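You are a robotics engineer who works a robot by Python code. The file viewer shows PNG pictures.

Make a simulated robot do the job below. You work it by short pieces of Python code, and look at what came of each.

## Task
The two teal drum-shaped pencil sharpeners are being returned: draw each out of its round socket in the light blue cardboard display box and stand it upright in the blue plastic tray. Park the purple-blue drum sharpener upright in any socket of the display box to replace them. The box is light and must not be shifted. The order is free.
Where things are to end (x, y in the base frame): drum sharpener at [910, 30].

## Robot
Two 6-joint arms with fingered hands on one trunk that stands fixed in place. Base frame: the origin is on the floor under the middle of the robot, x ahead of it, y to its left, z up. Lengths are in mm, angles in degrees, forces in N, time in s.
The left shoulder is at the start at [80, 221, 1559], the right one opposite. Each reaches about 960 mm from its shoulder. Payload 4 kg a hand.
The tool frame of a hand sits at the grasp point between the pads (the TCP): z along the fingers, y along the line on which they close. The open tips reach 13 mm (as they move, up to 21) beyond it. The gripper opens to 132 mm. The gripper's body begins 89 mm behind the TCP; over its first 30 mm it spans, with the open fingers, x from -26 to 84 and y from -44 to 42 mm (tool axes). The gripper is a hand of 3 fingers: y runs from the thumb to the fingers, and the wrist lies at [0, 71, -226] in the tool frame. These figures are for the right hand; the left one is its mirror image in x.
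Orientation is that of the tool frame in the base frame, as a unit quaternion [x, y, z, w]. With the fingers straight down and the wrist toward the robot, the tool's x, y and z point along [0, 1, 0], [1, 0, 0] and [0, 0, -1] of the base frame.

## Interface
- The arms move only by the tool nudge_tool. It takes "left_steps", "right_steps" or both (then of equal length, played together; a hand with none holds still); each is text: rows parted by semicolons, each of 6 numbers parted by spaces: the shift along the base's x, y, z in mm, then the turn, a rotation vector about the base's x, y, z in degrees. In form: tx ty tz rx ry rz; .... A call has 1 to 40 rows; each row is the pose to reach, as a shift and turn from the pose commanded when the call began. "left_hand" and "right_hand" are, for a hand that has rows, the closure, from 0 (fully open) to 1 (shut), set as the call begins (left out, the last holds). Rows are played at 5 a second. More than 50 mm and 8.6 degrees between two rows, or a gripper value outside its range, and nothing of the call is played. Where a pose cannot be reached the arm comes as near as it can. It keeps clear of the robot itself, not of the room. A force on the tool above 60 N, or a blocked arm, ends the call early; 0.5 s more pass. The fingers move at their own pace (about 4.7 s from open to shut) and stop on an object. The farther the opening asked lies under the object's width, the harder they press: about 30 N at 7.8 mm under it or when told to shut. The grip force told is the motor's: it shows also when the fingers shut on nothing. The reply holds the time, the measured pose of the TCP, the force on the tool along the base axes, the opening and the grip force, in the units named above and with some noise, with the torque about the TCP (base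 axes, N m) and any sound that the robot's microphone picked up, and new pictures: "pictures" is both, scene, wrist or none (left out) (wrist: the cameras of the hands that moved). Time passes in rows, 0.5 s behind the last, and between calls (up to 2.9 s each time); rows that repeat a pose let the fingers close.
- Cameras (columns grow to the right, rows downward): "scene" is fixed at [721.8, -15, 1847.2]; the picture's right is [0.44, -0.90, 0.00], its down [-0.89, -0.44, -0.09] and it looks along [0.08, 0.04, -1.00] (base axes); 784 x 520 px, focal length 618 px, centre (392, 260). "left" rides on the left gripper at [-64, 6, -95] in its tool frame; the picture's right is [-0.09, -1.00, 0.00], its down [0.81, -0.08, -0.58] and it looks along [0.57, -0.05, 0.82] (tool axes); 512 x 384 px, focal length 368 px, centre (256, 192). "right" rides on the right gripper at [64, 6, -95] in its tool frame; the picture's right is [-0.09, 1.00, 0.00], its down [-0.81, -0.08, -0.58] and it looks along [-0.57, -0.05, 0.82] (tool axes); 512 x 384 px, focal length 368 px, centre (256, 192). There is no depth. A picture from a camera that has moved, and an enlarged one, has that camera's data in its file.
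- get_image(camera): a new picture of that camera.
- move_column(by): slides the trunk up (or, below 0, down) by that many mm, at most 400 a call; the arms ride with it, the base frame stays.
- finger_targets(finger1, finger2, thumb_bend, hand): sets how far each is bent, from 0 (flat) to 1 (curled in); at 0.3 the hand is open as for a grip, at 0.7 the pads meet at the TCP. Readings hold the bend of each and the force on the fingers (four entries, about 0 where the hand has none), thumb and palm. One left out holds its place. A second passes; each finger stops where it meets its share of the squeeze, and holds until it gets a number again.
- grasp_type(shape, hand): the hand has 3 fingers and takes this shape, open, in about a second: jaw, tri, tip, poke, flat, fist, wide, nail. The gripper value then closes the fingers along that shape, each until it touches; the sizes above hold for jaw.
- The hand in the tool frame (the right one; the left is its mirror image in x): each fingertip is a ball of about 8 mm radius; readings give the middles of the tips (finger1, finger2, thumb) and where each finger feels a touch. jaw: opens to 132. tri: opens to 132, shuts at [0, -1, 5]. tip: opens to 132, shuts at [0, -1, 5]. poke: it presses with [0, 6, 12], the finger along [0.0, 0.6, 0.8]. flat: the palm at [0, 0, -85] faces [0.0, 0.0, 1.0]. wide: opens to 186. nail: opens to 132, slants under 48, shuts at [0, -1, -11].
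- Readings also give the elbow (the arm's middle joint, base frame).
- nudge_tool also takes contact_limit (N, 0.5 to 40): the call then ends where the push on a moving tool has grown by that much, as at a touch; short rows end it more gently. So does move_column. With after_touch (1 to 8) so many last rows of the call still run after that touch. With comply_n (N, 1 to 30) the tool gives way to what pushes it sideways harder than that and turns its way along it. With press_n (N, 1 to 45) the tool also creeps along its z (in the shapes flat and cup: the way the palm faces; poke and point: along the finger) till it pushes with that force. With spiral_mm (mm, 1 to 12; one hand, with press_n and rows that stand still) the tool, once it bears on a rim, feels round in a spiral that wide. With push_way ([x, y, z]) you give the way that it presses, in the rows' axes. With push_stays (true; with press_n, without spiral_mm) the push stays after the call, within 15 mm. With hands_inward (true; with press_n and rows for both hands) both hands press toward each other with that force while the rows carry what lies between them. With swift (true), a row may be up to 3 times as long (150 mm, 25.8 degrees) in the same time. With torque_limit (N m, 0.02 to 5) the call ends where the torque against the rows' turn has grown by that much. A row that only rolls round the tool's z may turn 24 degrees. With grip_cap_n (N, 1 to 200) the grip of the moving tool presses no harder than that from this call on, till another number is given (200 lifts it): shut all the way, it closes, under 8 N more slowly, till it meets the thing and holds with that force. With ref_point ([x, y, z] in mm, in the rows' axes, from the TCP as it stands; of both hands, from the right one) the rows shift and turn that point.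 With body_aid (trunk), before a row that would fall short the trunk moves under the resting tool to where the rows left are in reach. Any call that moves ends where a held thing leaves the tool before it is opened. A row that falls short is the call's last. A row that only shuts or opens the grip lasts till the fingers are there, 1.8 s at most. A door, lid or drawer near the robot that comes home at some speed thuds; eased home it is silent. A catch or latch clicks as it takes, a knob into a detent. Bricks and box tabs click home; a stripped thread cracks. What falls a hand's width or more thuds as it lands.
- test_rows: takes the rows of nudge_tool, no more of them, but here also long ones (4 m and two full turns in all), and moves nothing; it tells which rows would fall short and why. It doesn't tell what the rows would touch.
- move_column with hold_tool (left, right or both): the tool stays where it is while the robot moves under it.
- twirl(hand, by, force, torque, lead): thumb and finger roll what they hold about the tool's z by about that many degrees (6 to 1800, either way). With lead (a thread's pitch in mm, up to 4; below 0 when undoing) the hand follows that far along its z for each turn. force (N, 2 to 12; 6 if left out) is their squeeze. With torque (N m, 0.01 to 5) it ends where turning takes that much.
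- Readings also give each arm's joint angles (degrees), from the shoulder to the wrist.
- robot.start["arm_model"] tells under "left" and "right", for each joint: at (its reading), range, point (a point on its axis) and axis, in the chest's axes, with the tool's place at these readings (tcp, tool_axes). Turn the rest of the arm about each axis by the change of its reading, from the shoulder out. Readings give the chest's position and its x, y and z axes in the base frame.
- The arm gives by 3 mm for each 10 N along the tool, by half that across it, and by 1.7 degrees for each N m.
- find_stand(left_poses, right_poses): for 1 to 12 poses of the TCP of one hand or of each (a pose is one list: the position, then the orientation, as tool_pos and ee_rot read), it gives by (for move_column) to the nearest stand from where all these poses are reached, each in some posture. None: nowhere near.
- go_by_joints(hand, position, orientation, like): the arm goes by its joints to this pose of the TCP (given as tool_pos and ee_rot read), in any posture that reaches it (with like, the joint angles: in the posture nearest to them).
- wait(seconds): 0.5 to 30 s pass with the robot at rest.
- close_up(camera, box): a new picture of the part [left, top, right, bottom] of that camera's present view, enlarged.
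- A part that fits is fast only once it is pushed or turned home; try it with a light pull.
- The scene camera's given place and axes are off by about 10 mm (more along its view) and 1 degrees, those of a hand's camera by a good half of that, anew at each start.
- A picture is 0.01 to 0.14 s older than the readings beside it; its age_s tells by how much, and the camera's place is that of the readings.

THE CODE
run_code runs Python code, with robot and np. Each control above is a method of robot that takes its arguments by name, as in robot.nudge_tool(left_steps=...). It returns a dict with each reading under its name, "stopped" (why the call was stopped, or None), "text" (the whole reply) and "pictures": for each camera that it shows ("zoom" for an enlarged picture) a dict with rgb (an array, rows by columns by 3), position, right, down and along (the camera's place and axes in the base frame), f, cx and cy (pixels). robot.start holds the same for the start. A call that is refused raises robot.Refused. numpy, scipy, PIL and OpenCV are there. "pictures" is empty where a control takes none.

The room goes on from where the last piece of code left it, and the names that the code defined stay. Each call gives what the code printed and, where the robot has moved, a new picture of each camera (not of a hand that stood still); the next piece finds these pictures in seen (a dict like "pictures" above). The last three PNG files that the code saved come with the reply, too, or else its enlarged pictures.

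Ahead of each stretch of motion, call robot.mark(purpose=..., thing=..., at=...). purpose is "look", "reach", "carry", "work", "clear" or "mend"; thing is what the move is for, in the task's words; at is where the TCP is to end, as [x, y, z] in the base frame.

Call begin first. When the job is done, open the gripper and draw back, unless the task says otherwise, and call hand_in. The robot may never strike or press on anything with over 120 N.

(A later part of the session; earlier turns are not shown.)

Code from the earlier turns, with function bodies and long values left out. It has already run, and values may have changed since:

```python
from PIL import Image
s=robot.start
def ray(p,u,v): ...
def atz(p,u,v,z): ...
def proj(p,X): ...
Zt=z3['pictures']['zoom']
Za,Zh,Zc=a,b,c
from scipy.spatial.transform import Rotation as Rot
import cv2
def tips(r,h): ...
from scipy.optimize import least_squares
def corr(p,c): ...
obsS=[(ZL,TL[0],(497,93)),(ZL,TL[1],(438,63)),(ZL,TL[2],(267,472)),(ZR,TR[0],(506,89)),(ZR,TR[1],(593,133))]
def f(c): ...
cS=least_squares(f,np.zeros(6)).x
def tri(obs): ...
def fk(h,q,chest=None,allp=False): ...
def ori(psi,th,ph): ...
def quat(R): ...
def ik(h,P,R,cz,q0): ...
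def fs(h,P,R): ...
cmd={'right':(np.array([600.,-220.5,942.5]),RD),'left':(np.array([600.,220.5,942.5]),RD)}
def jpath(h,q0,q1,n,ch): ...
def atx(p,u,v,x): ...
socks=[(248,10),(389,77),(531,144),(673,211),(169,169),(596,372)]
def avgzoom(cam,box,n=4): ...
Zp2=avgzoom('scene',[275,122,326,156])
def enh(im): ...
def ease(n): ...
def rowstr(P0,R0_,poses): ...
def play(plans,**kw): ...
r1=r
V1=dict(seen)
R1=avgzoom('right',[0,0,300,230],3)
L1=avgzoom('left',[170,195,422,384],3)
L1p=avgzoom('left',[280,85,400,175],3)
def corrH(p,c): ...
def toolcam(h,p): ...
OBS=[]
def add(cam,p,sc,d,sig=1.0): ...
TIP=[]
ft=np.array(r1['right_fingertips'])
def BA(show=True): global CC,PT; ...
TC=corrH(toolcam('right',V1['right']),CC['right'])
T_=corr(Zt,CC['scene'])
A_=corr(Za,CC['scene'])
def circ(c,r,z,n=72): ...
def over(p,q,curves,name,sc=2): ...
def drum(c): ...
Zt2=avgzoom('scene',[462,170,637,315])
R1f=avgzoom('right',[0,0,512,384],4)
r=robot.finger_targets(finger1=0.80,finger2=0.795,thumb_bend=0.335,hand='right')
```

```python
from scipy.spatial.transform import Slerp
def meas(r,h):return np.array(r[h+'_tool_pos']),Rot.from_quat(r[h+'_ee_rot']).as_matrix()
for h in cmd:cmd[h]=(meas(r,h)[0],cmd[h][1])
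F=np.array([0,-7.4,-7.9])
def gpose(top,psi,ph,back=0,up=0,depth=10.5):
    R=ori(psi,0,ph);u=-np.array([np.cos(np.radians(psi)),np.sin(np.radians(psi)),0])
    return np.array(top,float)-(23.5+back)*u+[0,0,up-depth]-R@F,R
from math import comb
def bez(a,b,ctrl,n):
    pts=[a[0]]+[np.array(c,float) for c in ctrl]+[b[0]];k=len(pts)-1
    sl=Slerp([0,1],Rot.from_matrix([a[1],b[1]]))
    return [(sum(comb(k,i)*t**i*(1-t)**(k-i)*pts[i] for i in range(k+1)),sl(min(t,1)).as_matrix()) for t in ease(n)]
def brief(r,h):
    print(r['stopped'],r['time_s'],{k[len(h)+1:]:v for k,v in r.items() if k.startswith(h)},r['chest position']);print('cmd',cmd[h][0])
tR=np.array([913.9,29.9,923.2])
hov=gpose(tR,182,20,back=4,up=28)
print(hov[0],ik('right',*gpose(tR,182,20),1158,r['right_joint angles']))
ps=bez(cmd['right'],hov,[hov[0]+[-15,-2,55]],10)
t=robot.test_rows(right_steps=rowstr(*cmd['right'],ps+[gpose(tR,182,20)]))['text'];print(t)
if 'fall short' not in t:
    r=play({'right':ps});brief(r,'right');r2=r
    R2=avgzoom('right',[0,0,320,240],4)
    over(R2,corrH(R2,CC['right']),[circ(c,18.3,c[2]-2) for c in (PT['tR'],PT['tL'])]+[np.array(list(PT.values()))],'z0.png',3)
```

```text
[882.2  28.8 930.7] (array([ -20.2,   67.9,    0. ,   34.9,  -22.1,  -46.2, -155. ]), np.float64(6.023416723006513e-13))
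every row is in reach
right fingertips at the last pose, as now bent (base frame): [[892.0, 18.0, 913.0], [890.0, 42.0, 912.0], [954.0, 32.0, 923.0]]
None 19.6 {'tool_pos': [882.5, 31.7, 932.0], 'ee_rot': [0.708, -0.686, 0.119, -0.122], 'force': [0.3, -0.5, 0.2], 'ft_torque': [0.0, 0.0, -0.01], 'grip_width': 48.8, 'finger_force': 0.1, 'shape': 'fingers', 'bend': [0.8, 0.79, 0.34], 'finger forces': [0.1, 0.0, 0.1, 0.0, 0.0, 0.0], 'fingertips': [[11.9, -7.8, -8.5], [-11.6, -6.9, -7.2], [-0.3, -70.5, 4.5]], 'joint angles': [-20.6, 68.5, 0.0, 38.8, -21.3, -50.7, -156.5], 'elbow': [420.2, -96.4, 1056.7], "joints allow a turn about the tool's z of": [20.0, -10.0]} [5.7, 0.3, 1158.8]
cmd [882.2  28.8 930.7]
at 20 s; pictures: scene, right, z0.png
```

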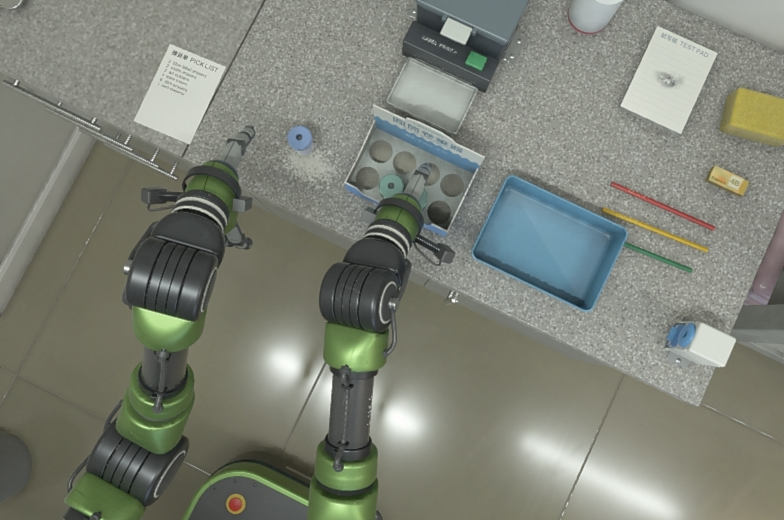

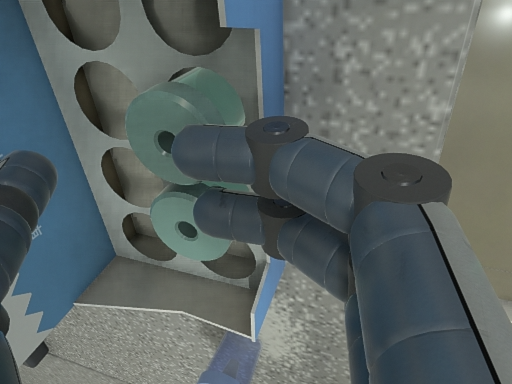

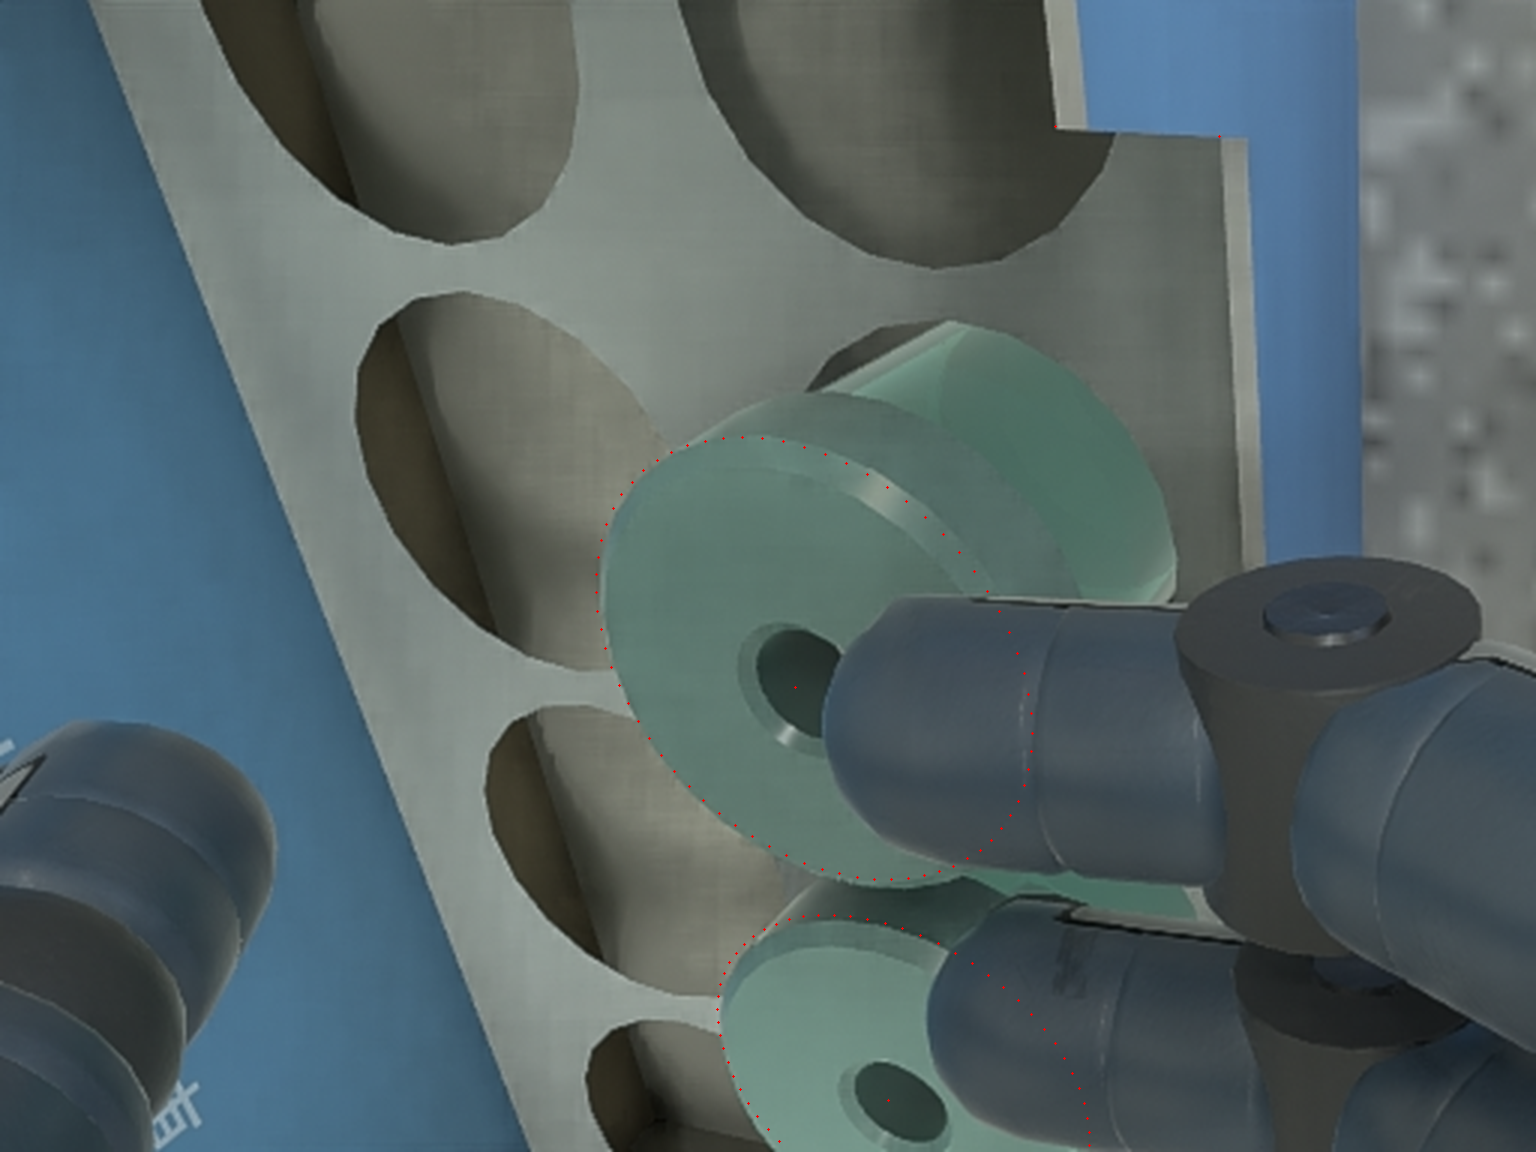

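```python
g=robot.get_image(camera='left');print(g.keys())
def avgcam(h,n=12):
    ps=[robot.get_image(camera=h)['pictures'][h] for _ in range(n)]
    print(h,'sd',np.std([p['position'] for p in ps],0))
    return {k:np.mean([p[k] for p in ps],0) for k in('position','right','down','along')}
print(avgcam('right',6),seen['right']['position'],meas(r2,'right')[0]+meas(r2,'right')[1]@[63.5,6,-94.5])
L2=avgzoom('left',[150,234,350,384],4)
def ball(q,X,rad=8.5):
    uv=proj(q,X);d=X-q['position'];n=d/np.linalg.norm(d);a=np.cross(n,[0.3,0.5,1]);a/=np.linalg.norm(a);b=np.cross(n,a)
    t=np.linspace(0,2*np.pi,40)[:,None];return X+rad*(np.cos(t)*a+np.sin(t)*b)
q=corrH(L2,CC['left']);over(L2,q,[ball(q,X) for X in tips(r2,'right')]+[circ(c,18.3,c[2]-2) for c in (PT['tR'],PT['tL'])],'z0.png')
q=corrH(R2,CC['right']);over(R2,q,[ball(q,X) for X in tips(r2,'right')],'z1.png')
S2=avgzoom('scene',[370,150,470,216],2);q=corr(S2,CC['scene']);over(S2,q,[ball(q,X) for X in tips(r2,'right')],'z2.png',1)
print(tips(r2,'right'))
```

```text
dict_keys(['stopped', 'text', 'taken', 'pictures'])
right sd [0. 0. 0.]
{'position': array([ 847.3,  -34. , 1017.6]), 'right': array([-0.9,  0.1, -0.3]), 'down': array([-0.1,  0.8,  0.6]), 'along': array([ 0.3,  0.6, -0.8])} [ 847.3  -34.  1017.6] [ 847.1  -32.8 1019.1]
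[[887.4  20.  942.6]
 [886.2  43.4 941.1]
 [950.4  34.2 951.4]]
at 20 s; pictures: z0.png, z1.png, z2.png
```

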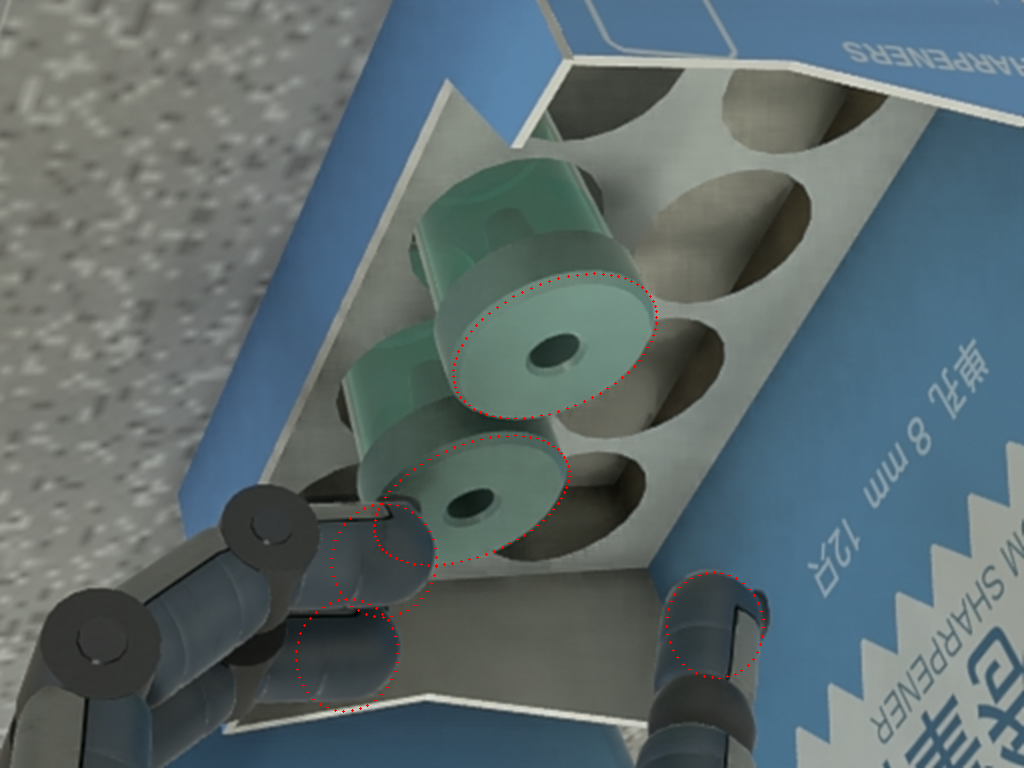

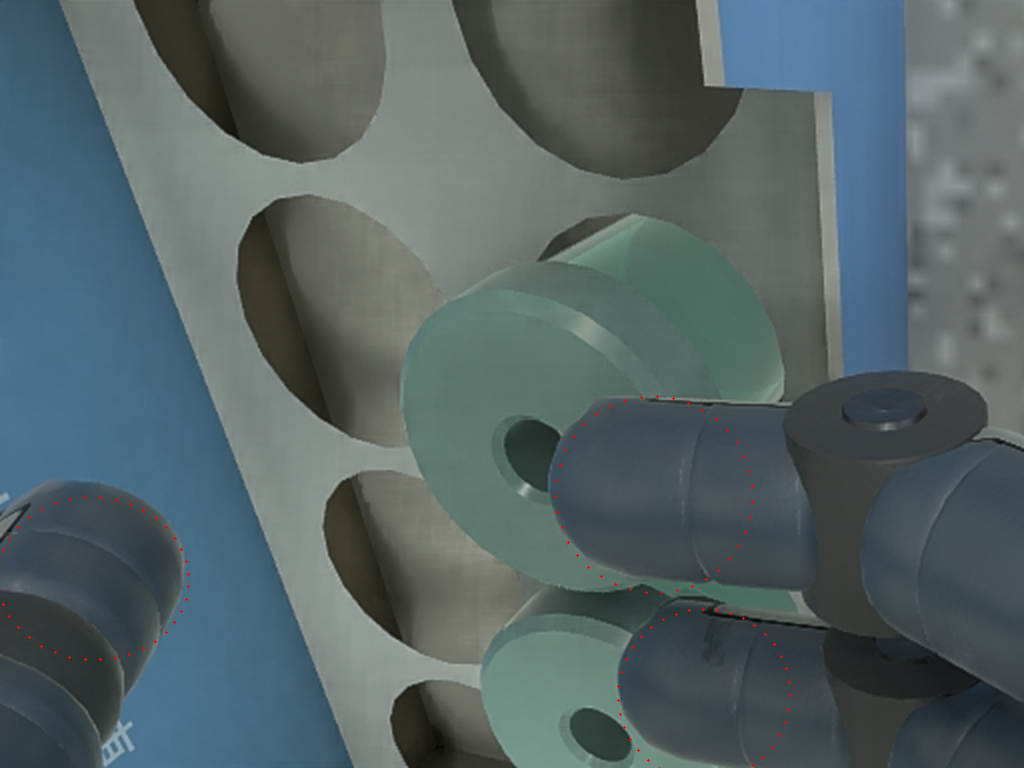

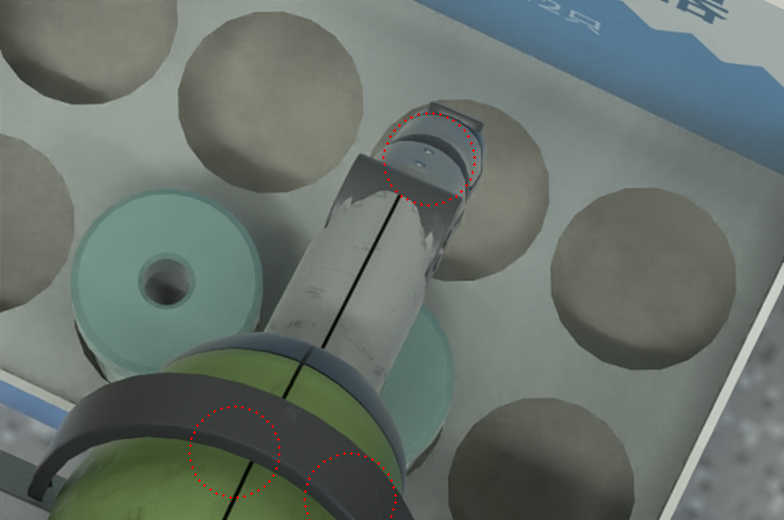

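```python
cmd['right']=(np.array([882.5,30.8,931.5]),cmd['right'][1])
ps=[gpose(tR,182,20,back=b,up=u) for b,u in [(4.5,22),(4.5,14),(4,7),(2.5,2),(0.8,0)]]
r=play({'right':ps},contact_limit=4,grip_cap_n=8);brief(r,'right')
def look3(r,h='right'):
    a=avgzoom('right',[0,40,320,280],2);q=corrH(a,CC['right']);over(a,q,[circ(c,18.3,c[2]-2) for c in (PT['tR'],PT['tL'])]+[np.array(list(PT.values()))],'z0.png')
    b=avgzoom('left',[150,234,350,384],2);q=corrH(b,CC['left']);over(b,q,[ball(q,X) for X in tips(r,'right')]+[circ(c,18.3,c[2]-2) for c in (PT['tR'],PT['tL'])]+[np.array(list(PT.values()))],'z1.png')
    c=avgzoom('scene',[340,150,470,237],2);q=corr(c,CC['scene']);over(c,q,[ball(q,X) for X in tips(r,'right')]+[np.array(list(PT.values()))],'z2.png',1)
    print(tips(r,h));return a,b,c
_=look3(r)
```

```text
None 21.7 {'tool_pos': [885.8, 28.2, 902.4], 'ee_rot': [0.707, -0.686, 0.121, -0.123], 'force': [-0.1, -0.2, -0.3], 'ft_torque': [0.0, 0.02, -0.01], 'grip_width': 48.8, 'finger_force': 0.0, 'shape': 'fingers', 'bend': [0.8, 0.79, 0.34], 'finger forces': [0.1, 0.0, 0.1, 0.0, 0.1, 0.1], 'fingertips': [[11.9, -7.8, -8.5], [-11.6, -6.9, -7.2], [-0.3, -70.5, 4.5]], 'joint angles': [-20.4, 67.6, 0.0, 35.9, -22.3, -47.0, -154.9], 'elbow': [418.7, -95.1, 1049.8], "joints allow a turn about the tool's z of": [20.0, -10.0]} [5.6, 0.3, 1158.9]
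cmd [885.4  28.9 902.7]
[[890.6  16.5 913.1]
 [889.5  39.9 911.5]
 [953.6  30.6 922.1]]
at 22 s; pictures: scene, right, z0.png, z1.png, z2.png
```

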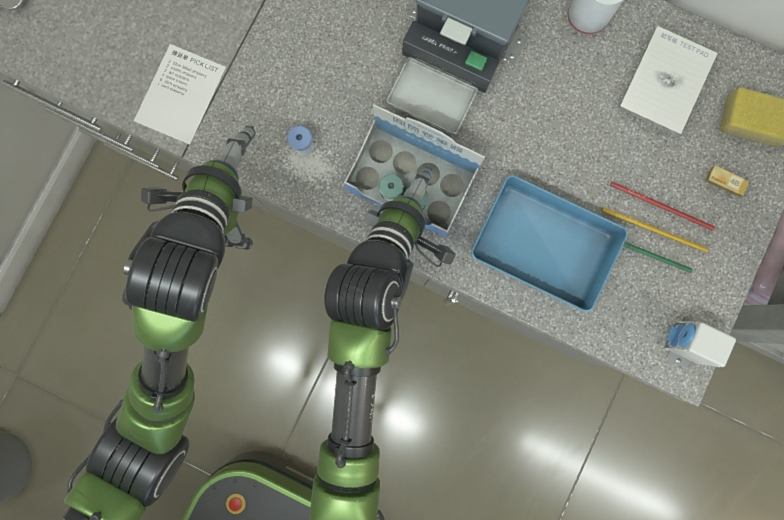

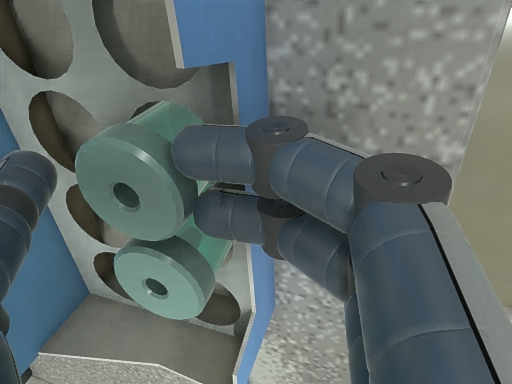

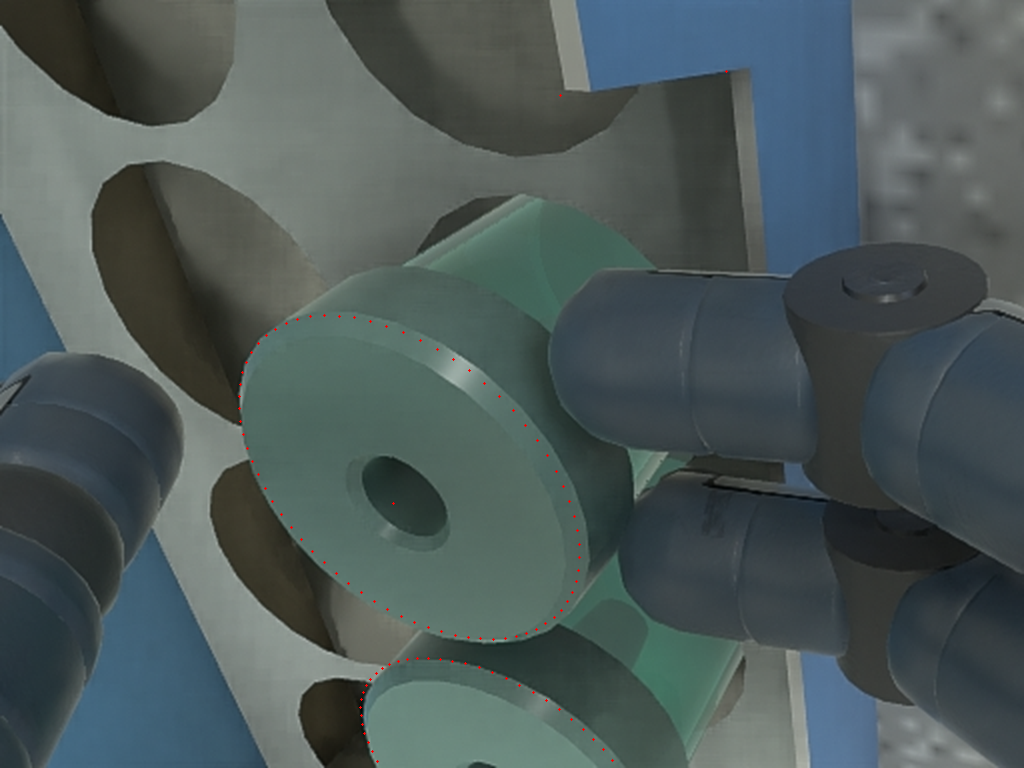

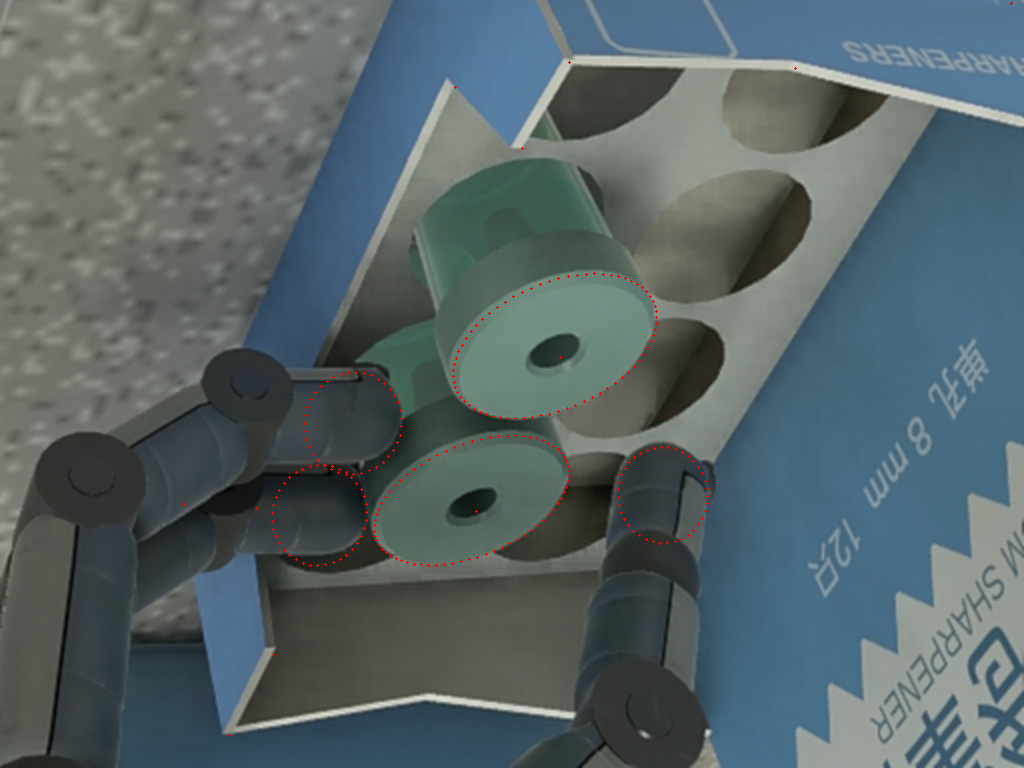

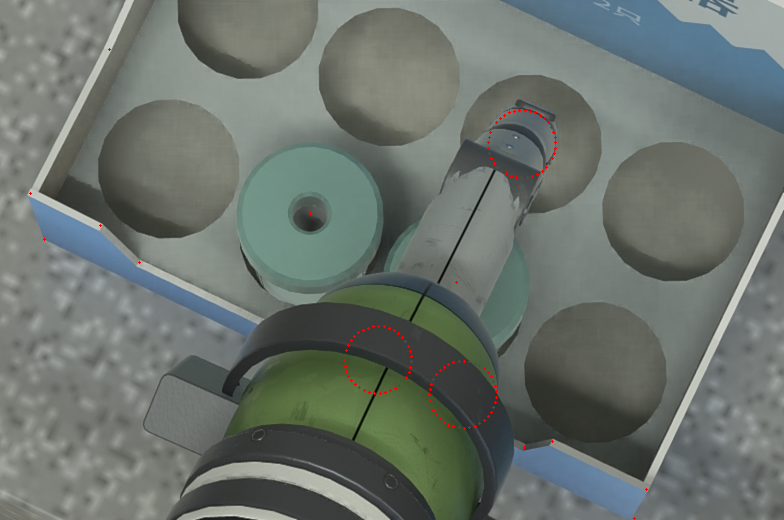

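```python
r=robot.finger_targets(thumb_bend=0.455,hand='right');brief(r,'right')
_=look3(r)
```

```text
None 23.1 {'tool_pos': [885.8, 28.2, 902.5], 'ee_rot': [0.707, -0.686, 0.121, -0.123], 'force': [0.1, 0.1, 0.3], 'mean force': [0.0, 0.11, -0.05], 'ft_torque': [0.01, -0.02, 0.0], 'grip_width': 36.8, 'finger_force': 0.5, 'shape': 'fingers', 'bend': [0.8, 0.79, 0.39], 'finger forces': [0.7, 0.2, 0.0, 0.1, 0.8, 0.0], 'fingertips': [[11.9, -7.8, -8.5], [-11.6, -6.9, -7.2], [-0.1, -57.1, 4.7]], 'touch': [[8.1, -14.3, -3.1], None, [-0.1, -49.1, -4.5]], 'joint angles': [-20.4, 67.6, 0.0, 35.9, -22.3, -47.0, -154.9], 'elbow': [418.7, -95.1, 1049.8]} [5.6, 0.3, 1158.9]
cmd [885.4  28.9 902.7]
[[890.6  16.5 913.2]
 [889.5  39.9 911.6]
 [941.1  30.  917.5]]
at 23 s; pictures: scene, right, z0.png, z1.png, z2.png
```

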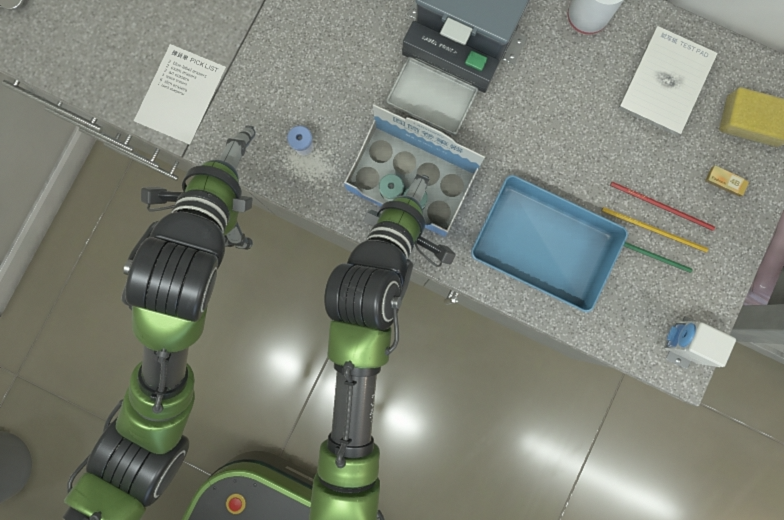

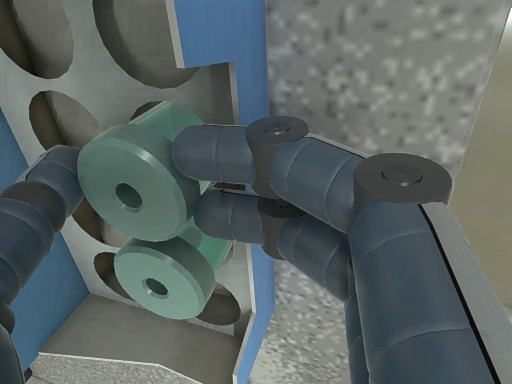

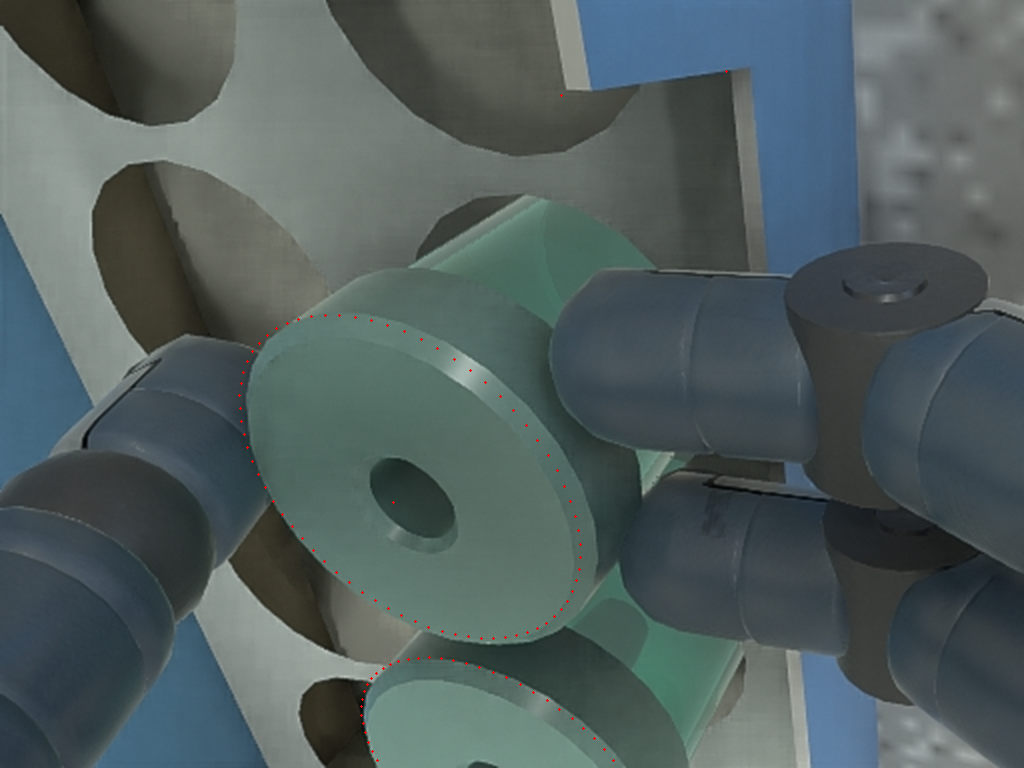

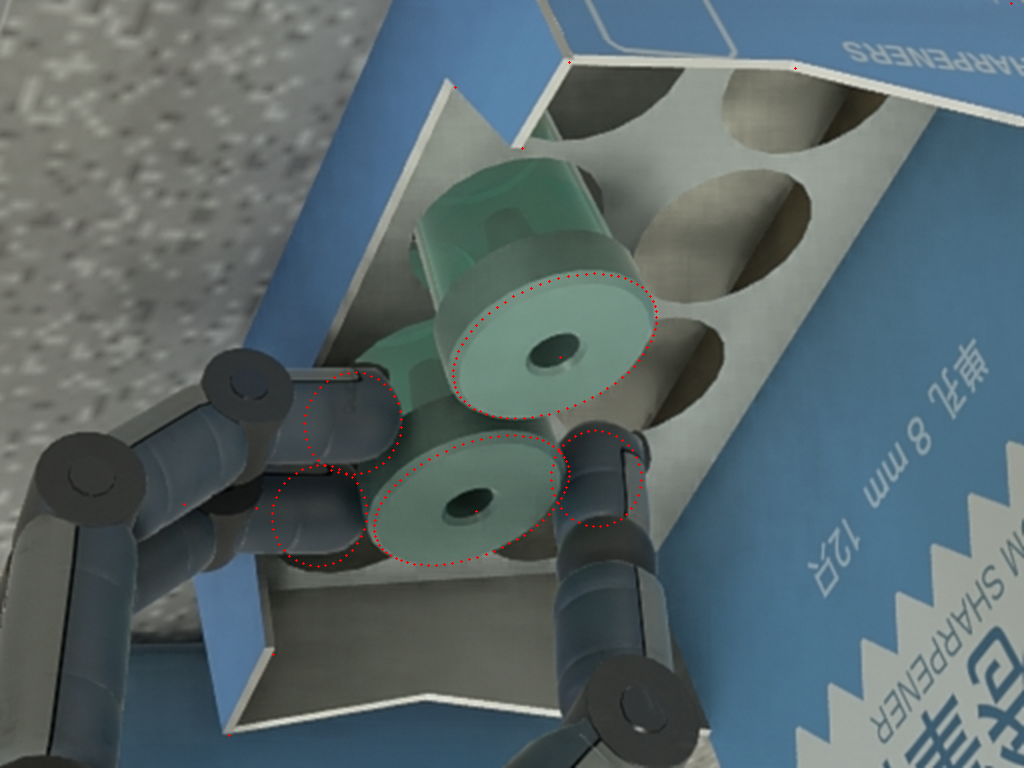

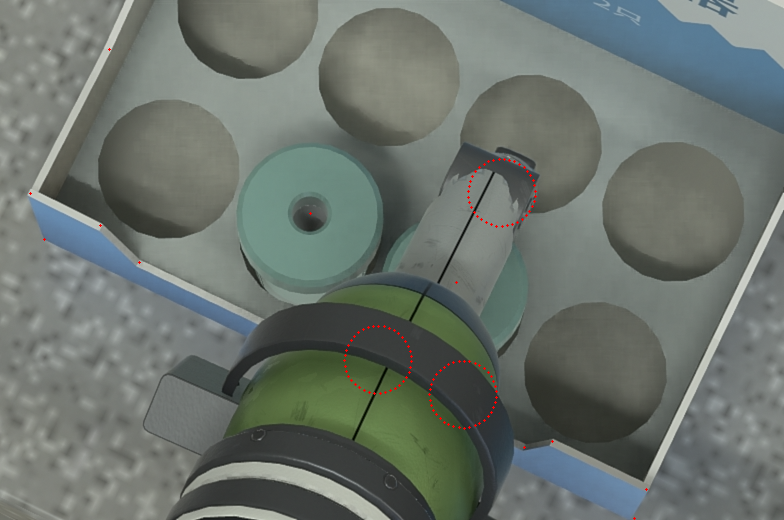

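```python
r=robot.finger_targets(finger2=0.805,thumb_bend=0.47,hand='right');brief(r,'right')
```

```text
None 24.1 {'tool_pos': [885.7, 28.2, 902.6], 'ee_rot': [0.707, -0.686, 0.121, -0.123], 'force': [0.6, 0.4, 0.2], 'mean force': [-0.22, -0.05, 0.33], 'ft_torque': [0.02, 0.02, 0.02], 'grip_width': 35.0, 'finger_force': 4.2, 'shape': 'fingers', 'bend': [0.8, 0.8, 0.41], 'finger forces': [1.8, 2.4, 0.0, 0.1, 4.3, 0.1], 'fingertips': [[11.5, -7.5, -8.8], [-11.8, -7.5, -9.0], [0.3, -55.5, 4.3]], 'touch': [[8.2, -13.9, -3.4], [-7.2, -13.9, -2.8], [0.1, -48.3, -4.6]], 'joint angles': [-20.4, 67.6, 0.0, 35.9, -22.3, -47.0, -154.9], 'elbow': [418.7, -95.1, 1049.8]} [5.5, 0.3, 1158.9]
cmd [885.4  28.9 902.7]
at 24 s; pictures: scene
```

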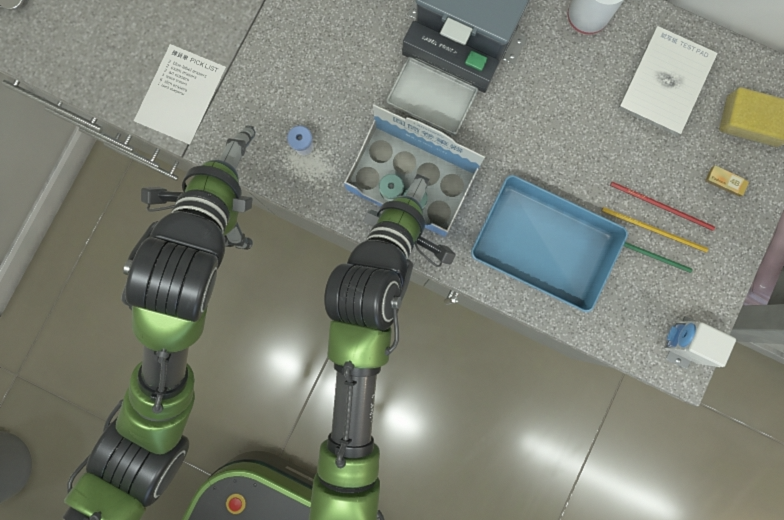

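```python
G1=avgzoom('right',[0,40,320,280],2);g1=cmd['right']
robot.mark(purpose='carry',thing='teal drum-shaped pencil sharpener',at=[910,-205,903])
P,R=cmd['right']
ps=[(P+[0.4*min(1,u/10),0,u],R) for u in (3,8,14,21,29,40,53,65,72)]
r=play({'right':ps});brief(r,'right')
a,b,c=look3(r)
Image.fromarray(np.hstack([G1['rgb'],a['rgb']])).save('z0.png')
```

```text
None 26.3 {'tool_pos': [886.9, 27.6, 973.2], 'ee_rot': [0.707, -0.686, 0.121, -0.123], 'force': [-0.2, 0.7, 0.7], 'ft_torque': [0.0, 0.01, -0.02], 'grip_width': 35.0, 'finger_force': 3.8, 'shape': 'fingers', 'bend': [0.8, 0.8, 0.41], 'finger forces': [1.6, 2.5, 0.0, 0.0, 3.8, 0.1], 'fingertips': [[12.2, -8.2, -8.5], [-11.8, -7.5, -9.0], [0.3, -55.5, 4.3]], 'touch': [[7.5, -14.1, -3.3], [-6.8, -14.5, -3.3], [0.2, -48.9, -4.7]], 'joint angles': [-20.3, 72.2, 0.0, 38.4, -20.0, -53.7, -158.4], 'elbow': [427.3, -90.4, 1080.9], "joints allow a turn about the tool's z of": [20.0, -10.0]} [5.6, 0.3, 1158.8]
cmd [885.8  28.9 974.7]
[[892.1  15.6 984. ]
 [890.5  39.5 984.2]
 [940.5  28.9 988. ]]
at 26 s; pictures: scene, right, z1.png, z2.png, z0.png
```

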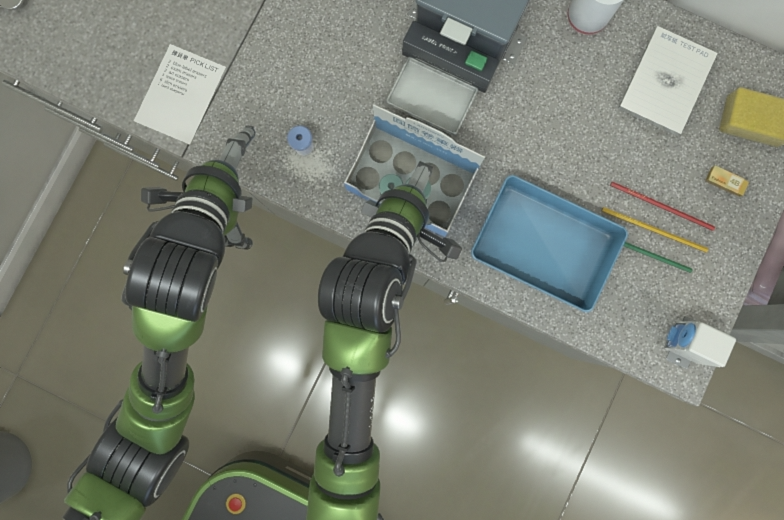

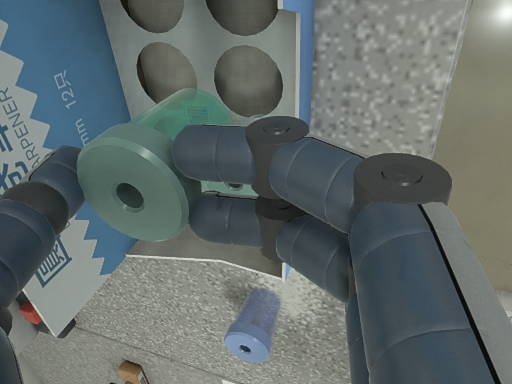

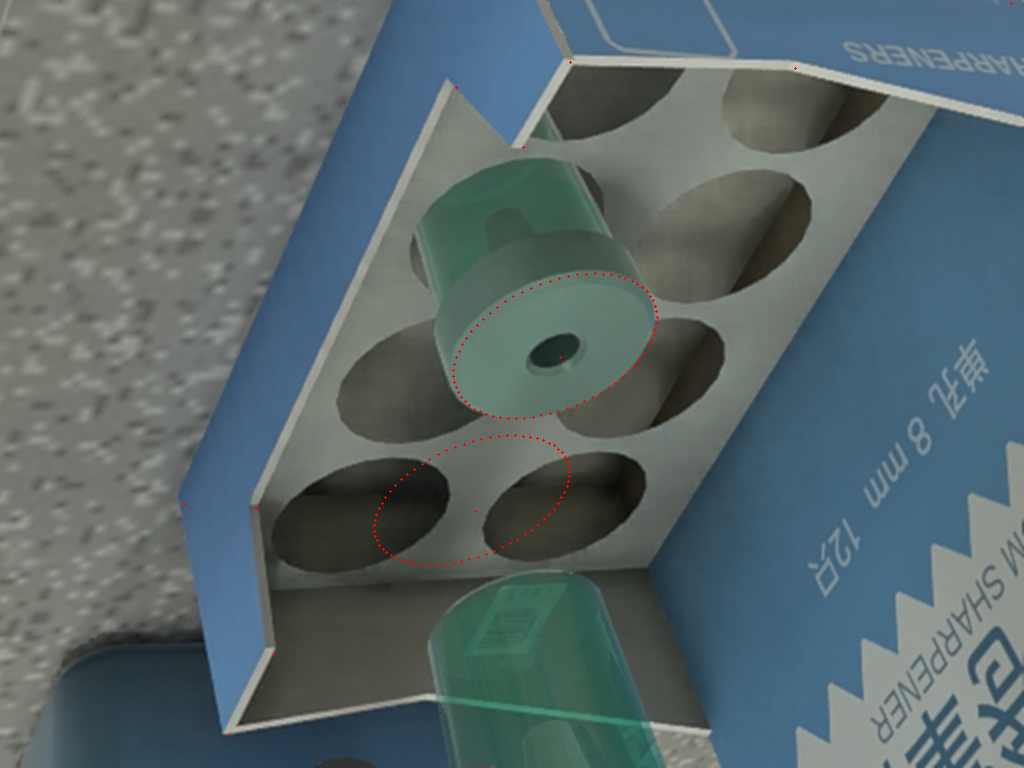

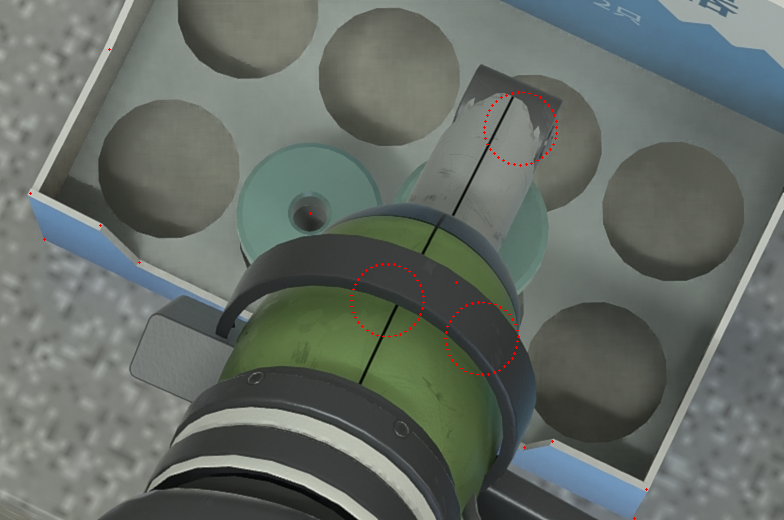

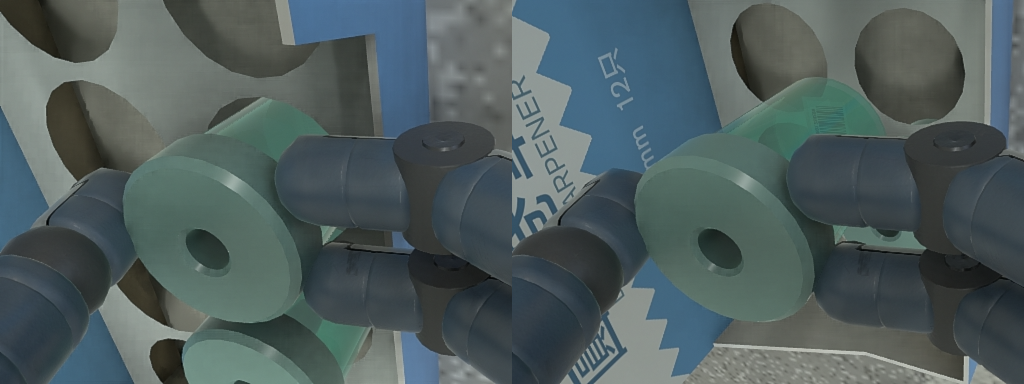

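```python
d1=np.array([947,-205,923.2])
hov=gpose(d1,170,20,up=22)
print(ik('right',*hov,1158,r['right_joint angles']),ik('right',*gpose(d1,170,20),1158,r['right_joint angles']))
P=cmd['right'][0]
ps=bez(cmd['right'],hov,[P+[5,-90,12],hov[0]+[0,5,70]],14)
for p in ps:print(p[0],ik('right',*p,1158,r['right_joint angles'])[0])
t=robot.test_rows(right_steps=rowstr(*cmd['right'],ps))['text'];print(t)
if 'fall short' not in t:
    r=play({'right':ps});brief(r,'right')
    R3=avgzoom('right',[0,0,512,384],3);Image.fromarray(enh(R3['rgb'])).resize((1024,768),Image.LANCZOS).save('z0.png')
    L3=avgzoom('left',[130,294,250,384],3);Image.fromarray(enh(L3['rgb'])).resize((1024,768),Image.LANCZOS).save('z1.png')
```

```text
(array([  -3.6,   66.8,    0. ,   40.8,  -15.6,  -49.4, -162.8]), np.float64(2.618171816913259e-13)) (array([  -3.6,   65.6,    0. ,   39.6,  -16.2,  -47.1, -161.9]), np.float64(1.102867283921531e-12))
[886.4  18.7 976.1] [ -19.5   71.7    0.    39.4  -19.3  -53.9 -159.1]
[887.7   3.5 977.8] [ -18.4   70.8    0.    41.5  -18.6  -55.  -160.1]
[889.7 -15.9 979.8] [ -17.    70.     0.    43.6  -17.7  -56.  -161.3]
[892.5 -39.1 981.6] [ -15.3   69.3    0.    45.3  -16.7  -56.8 -162.5]
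[896.1 -64.7 982.6] [ -13.4   68.9    0.    46.5  -15.7  -57.2 -163.7]
[900.2 -91.4 982.4] [ -11.3   68.6    0.    47.   -14.7  -57.3 -164.7]
[ 904.6 -117.5  980.5] [  -9.4   68.5    0.    46.9  -13.8  -56.9 -165.6]
[ 908.8 -141.5  976.5] [  -7.6   68.5    0.    46.2  -13.3  -56.1 -166.1]
[ 912.6 -161.9  970.2] [  -6.1   68.4    0.    45.2  -13.   -54.9 -166.3]
[ 915.6 -177.8  961.9] [  -4.9   68.3    0.    44.   -13.1  -53.6 -166. ]
[ 917.7 -189.   952.2] [  -4.2   68.     0.    42.9  -13.5  -52.3 -165.4]
[ 919.  -195.8  941.9] [  -3.8   67.6    0.    42.   -14.2  -51.1 -164.6]
[ 919.6 -199.1  932.3] [  -3.6   67.2    0.    41.3  -14.9  -50.1 -163.6]
[ 919.7 -200.2  924.7] [  -3.6   66.8    0.    40.8  -15.6  -49.4 -162.8]
every row is in reach
right fingertips at the last pose, as now bent (base frame): [[922.0, -214.0, 934.0], [926.0, -190.0, 935.0], [972.0, -211.0, 938.0]]
None 30.2 {'tool_pos': [919.5, -201.4, 924.4], 'ee_rot': [-0.634, 0.754, -0.133, 0.112], 'force': [0.2, 0.1, -0.3], 'ft_torque': [0.01, 0.01, 0.01], 'grip_width': 35.0, 'finger_force': 4.2, 'shape': 'fingers', 'bend': [0.8, 0.8, 0.41], 'finger forces': [1.6, 2.5, 0.0, 0.0, 3.8, 0.0], 'fingertips': [[12.2, -8.2, -8.5], [-11.8, -7.5, -9.0], [0.3, -55.5, 4.3]], 'touch': [[8.2, -14.8, -3.8], [-6.8, -14.0, -2.7], [0.2, -49.0, -5.0]], 'joint angles': [-3.6, 66.2, 0.0, 42.5, -15.3, -50.1, -163.2], 'elbow': [438.7, -194.5, 1044.8], "joints allow a turn about the tool's z of": [30.0, 0.0]} [5.2, -0.3, 1159.3]
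cmd [ 919.7 -200.2  924.7]
at 30 s; pictures: scene, right, z0.png, z1.png
```

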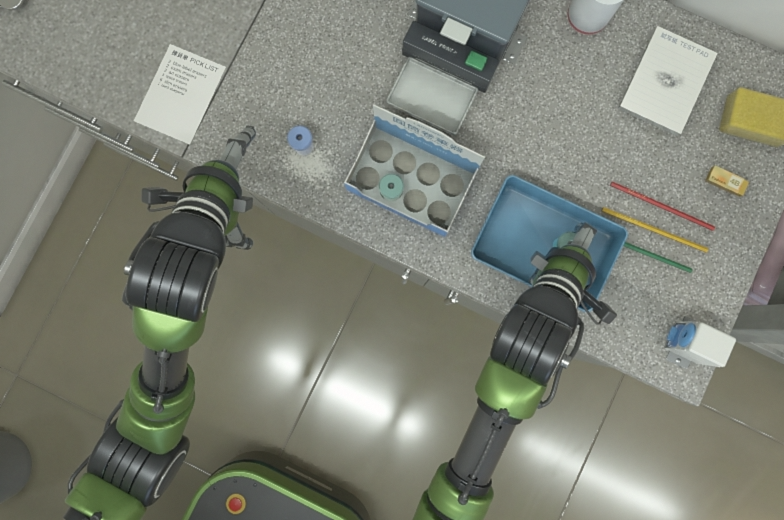

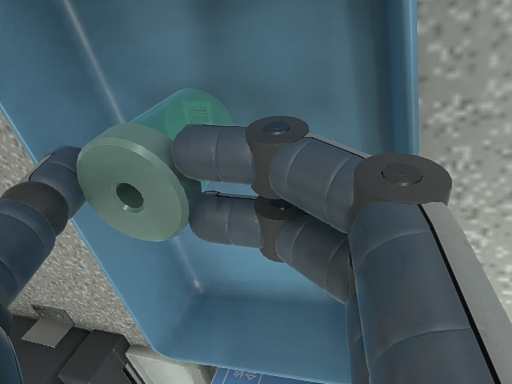

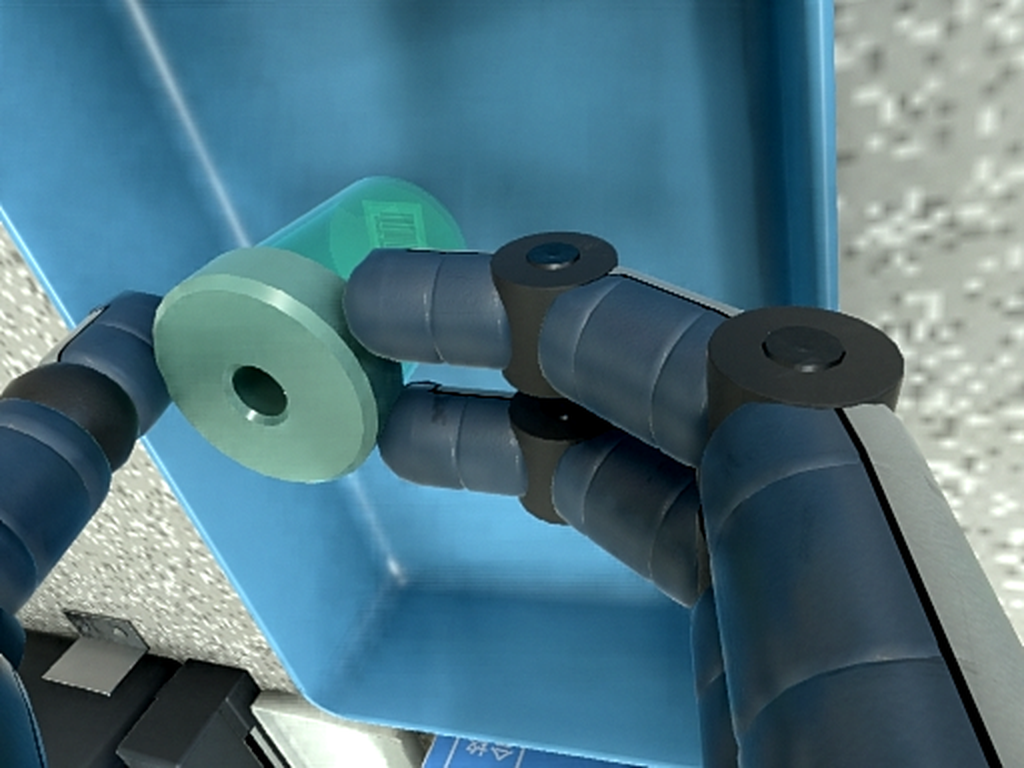

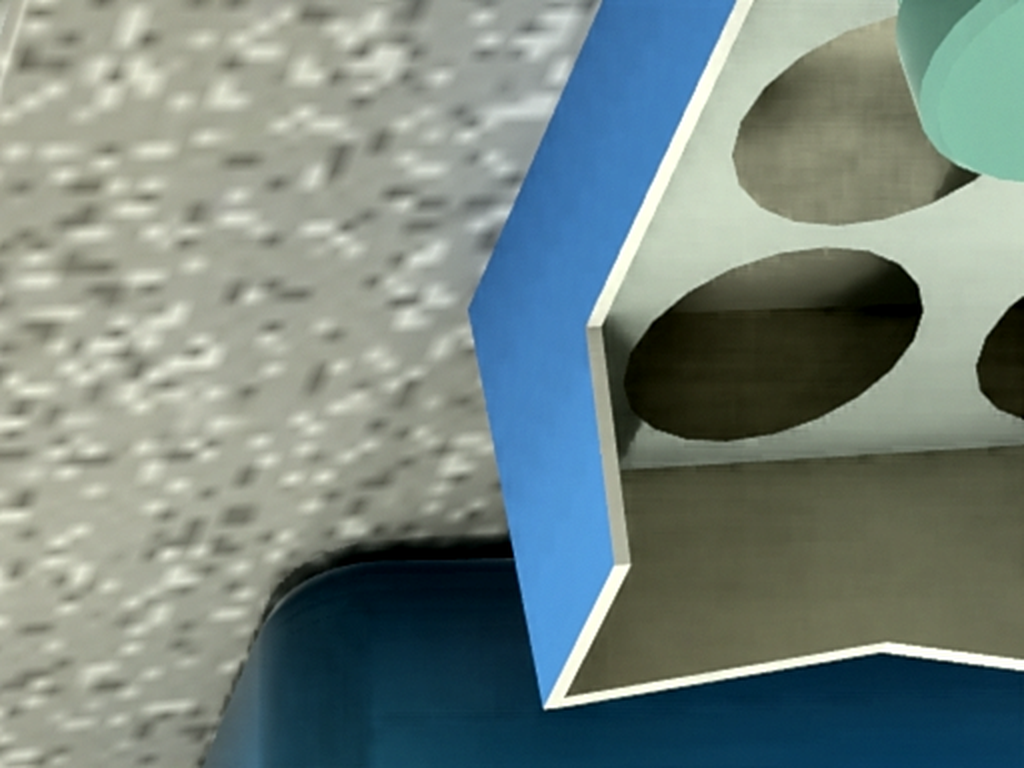

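```python
q=corrH(R3,CC['right']);T2=corr(Zt2,CC['scene'])
for z in (910,920,930,940):
    print(z,'far',atz(q,0,100,z)[0],atz(q,135,320,z)[0],atz(T2,450,107,z)[0],'near',atz(q,417,0,z)[0],atz(q,419,150,z)[0],atz(T2,320,415,z)[0],'left',atz(q,260,374,z)[1],atz(T2,170,163,z)[1])
for z in (872,876,880):print(z,atz(q,66,0,z),atz(q,120,118,z),atz(T2,425,151,z))
P,R=gpose(d1,170,20)
for x in (22,-22):
    print([P+R@np.array([x,*k]) for k in [atx(TC,277,127,21)[1:],atx(TC,402,173,21.7)[1:]]])
```

```text
910 far 1032.49214467185 1035.3109154788665 1013.3316530068889 near 867.193839432481 867.3395972958951 869.3987690223341 left -50.25664506177387 -80.1815537300808
920 far 1016.4889782191818 1019.0373898902138 1010.2563210849939 near 867.0450684038689 867.1768460706961 867.8698476877944 left -69.66174852540789 -79.52421730290665
930 far 1000.4858117665138 1002.7638643015612 1007.180989163099 near 866.8962973752568 867.0140948454971 866.3409263532545 left -89.06685198904191 -78.8668808757325
940 far 984.4826453138458 986.4903387129086 1004.1056572412042 near 866.7475263466447 866.851343620298 864.8120050187147 left -108.47195545267596 -78.20954444855836
872 [1010.1 -259.6  872. ] [1010.6 -203.2  872. ] [1002.1 -182.1  872. ]
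876 [1006.1 -259.4  876. ] [1006.5 -204.5  876. ] [1001.  -181.4  876. ]
880 [1002.  -259.2  880. ] [1002.4 -205.9  880. ] [ 999.8 -180.7  880. ]
[array([ 898.5, -218.8,  915.7]), array([ 870.4, -213.8,  931.2])]
[array([ 906.1, -175.4,  915.7]), array([ 878.1, -170.5,  931.2])]
at 30 s; pictures: none, as the robot has not moved
```

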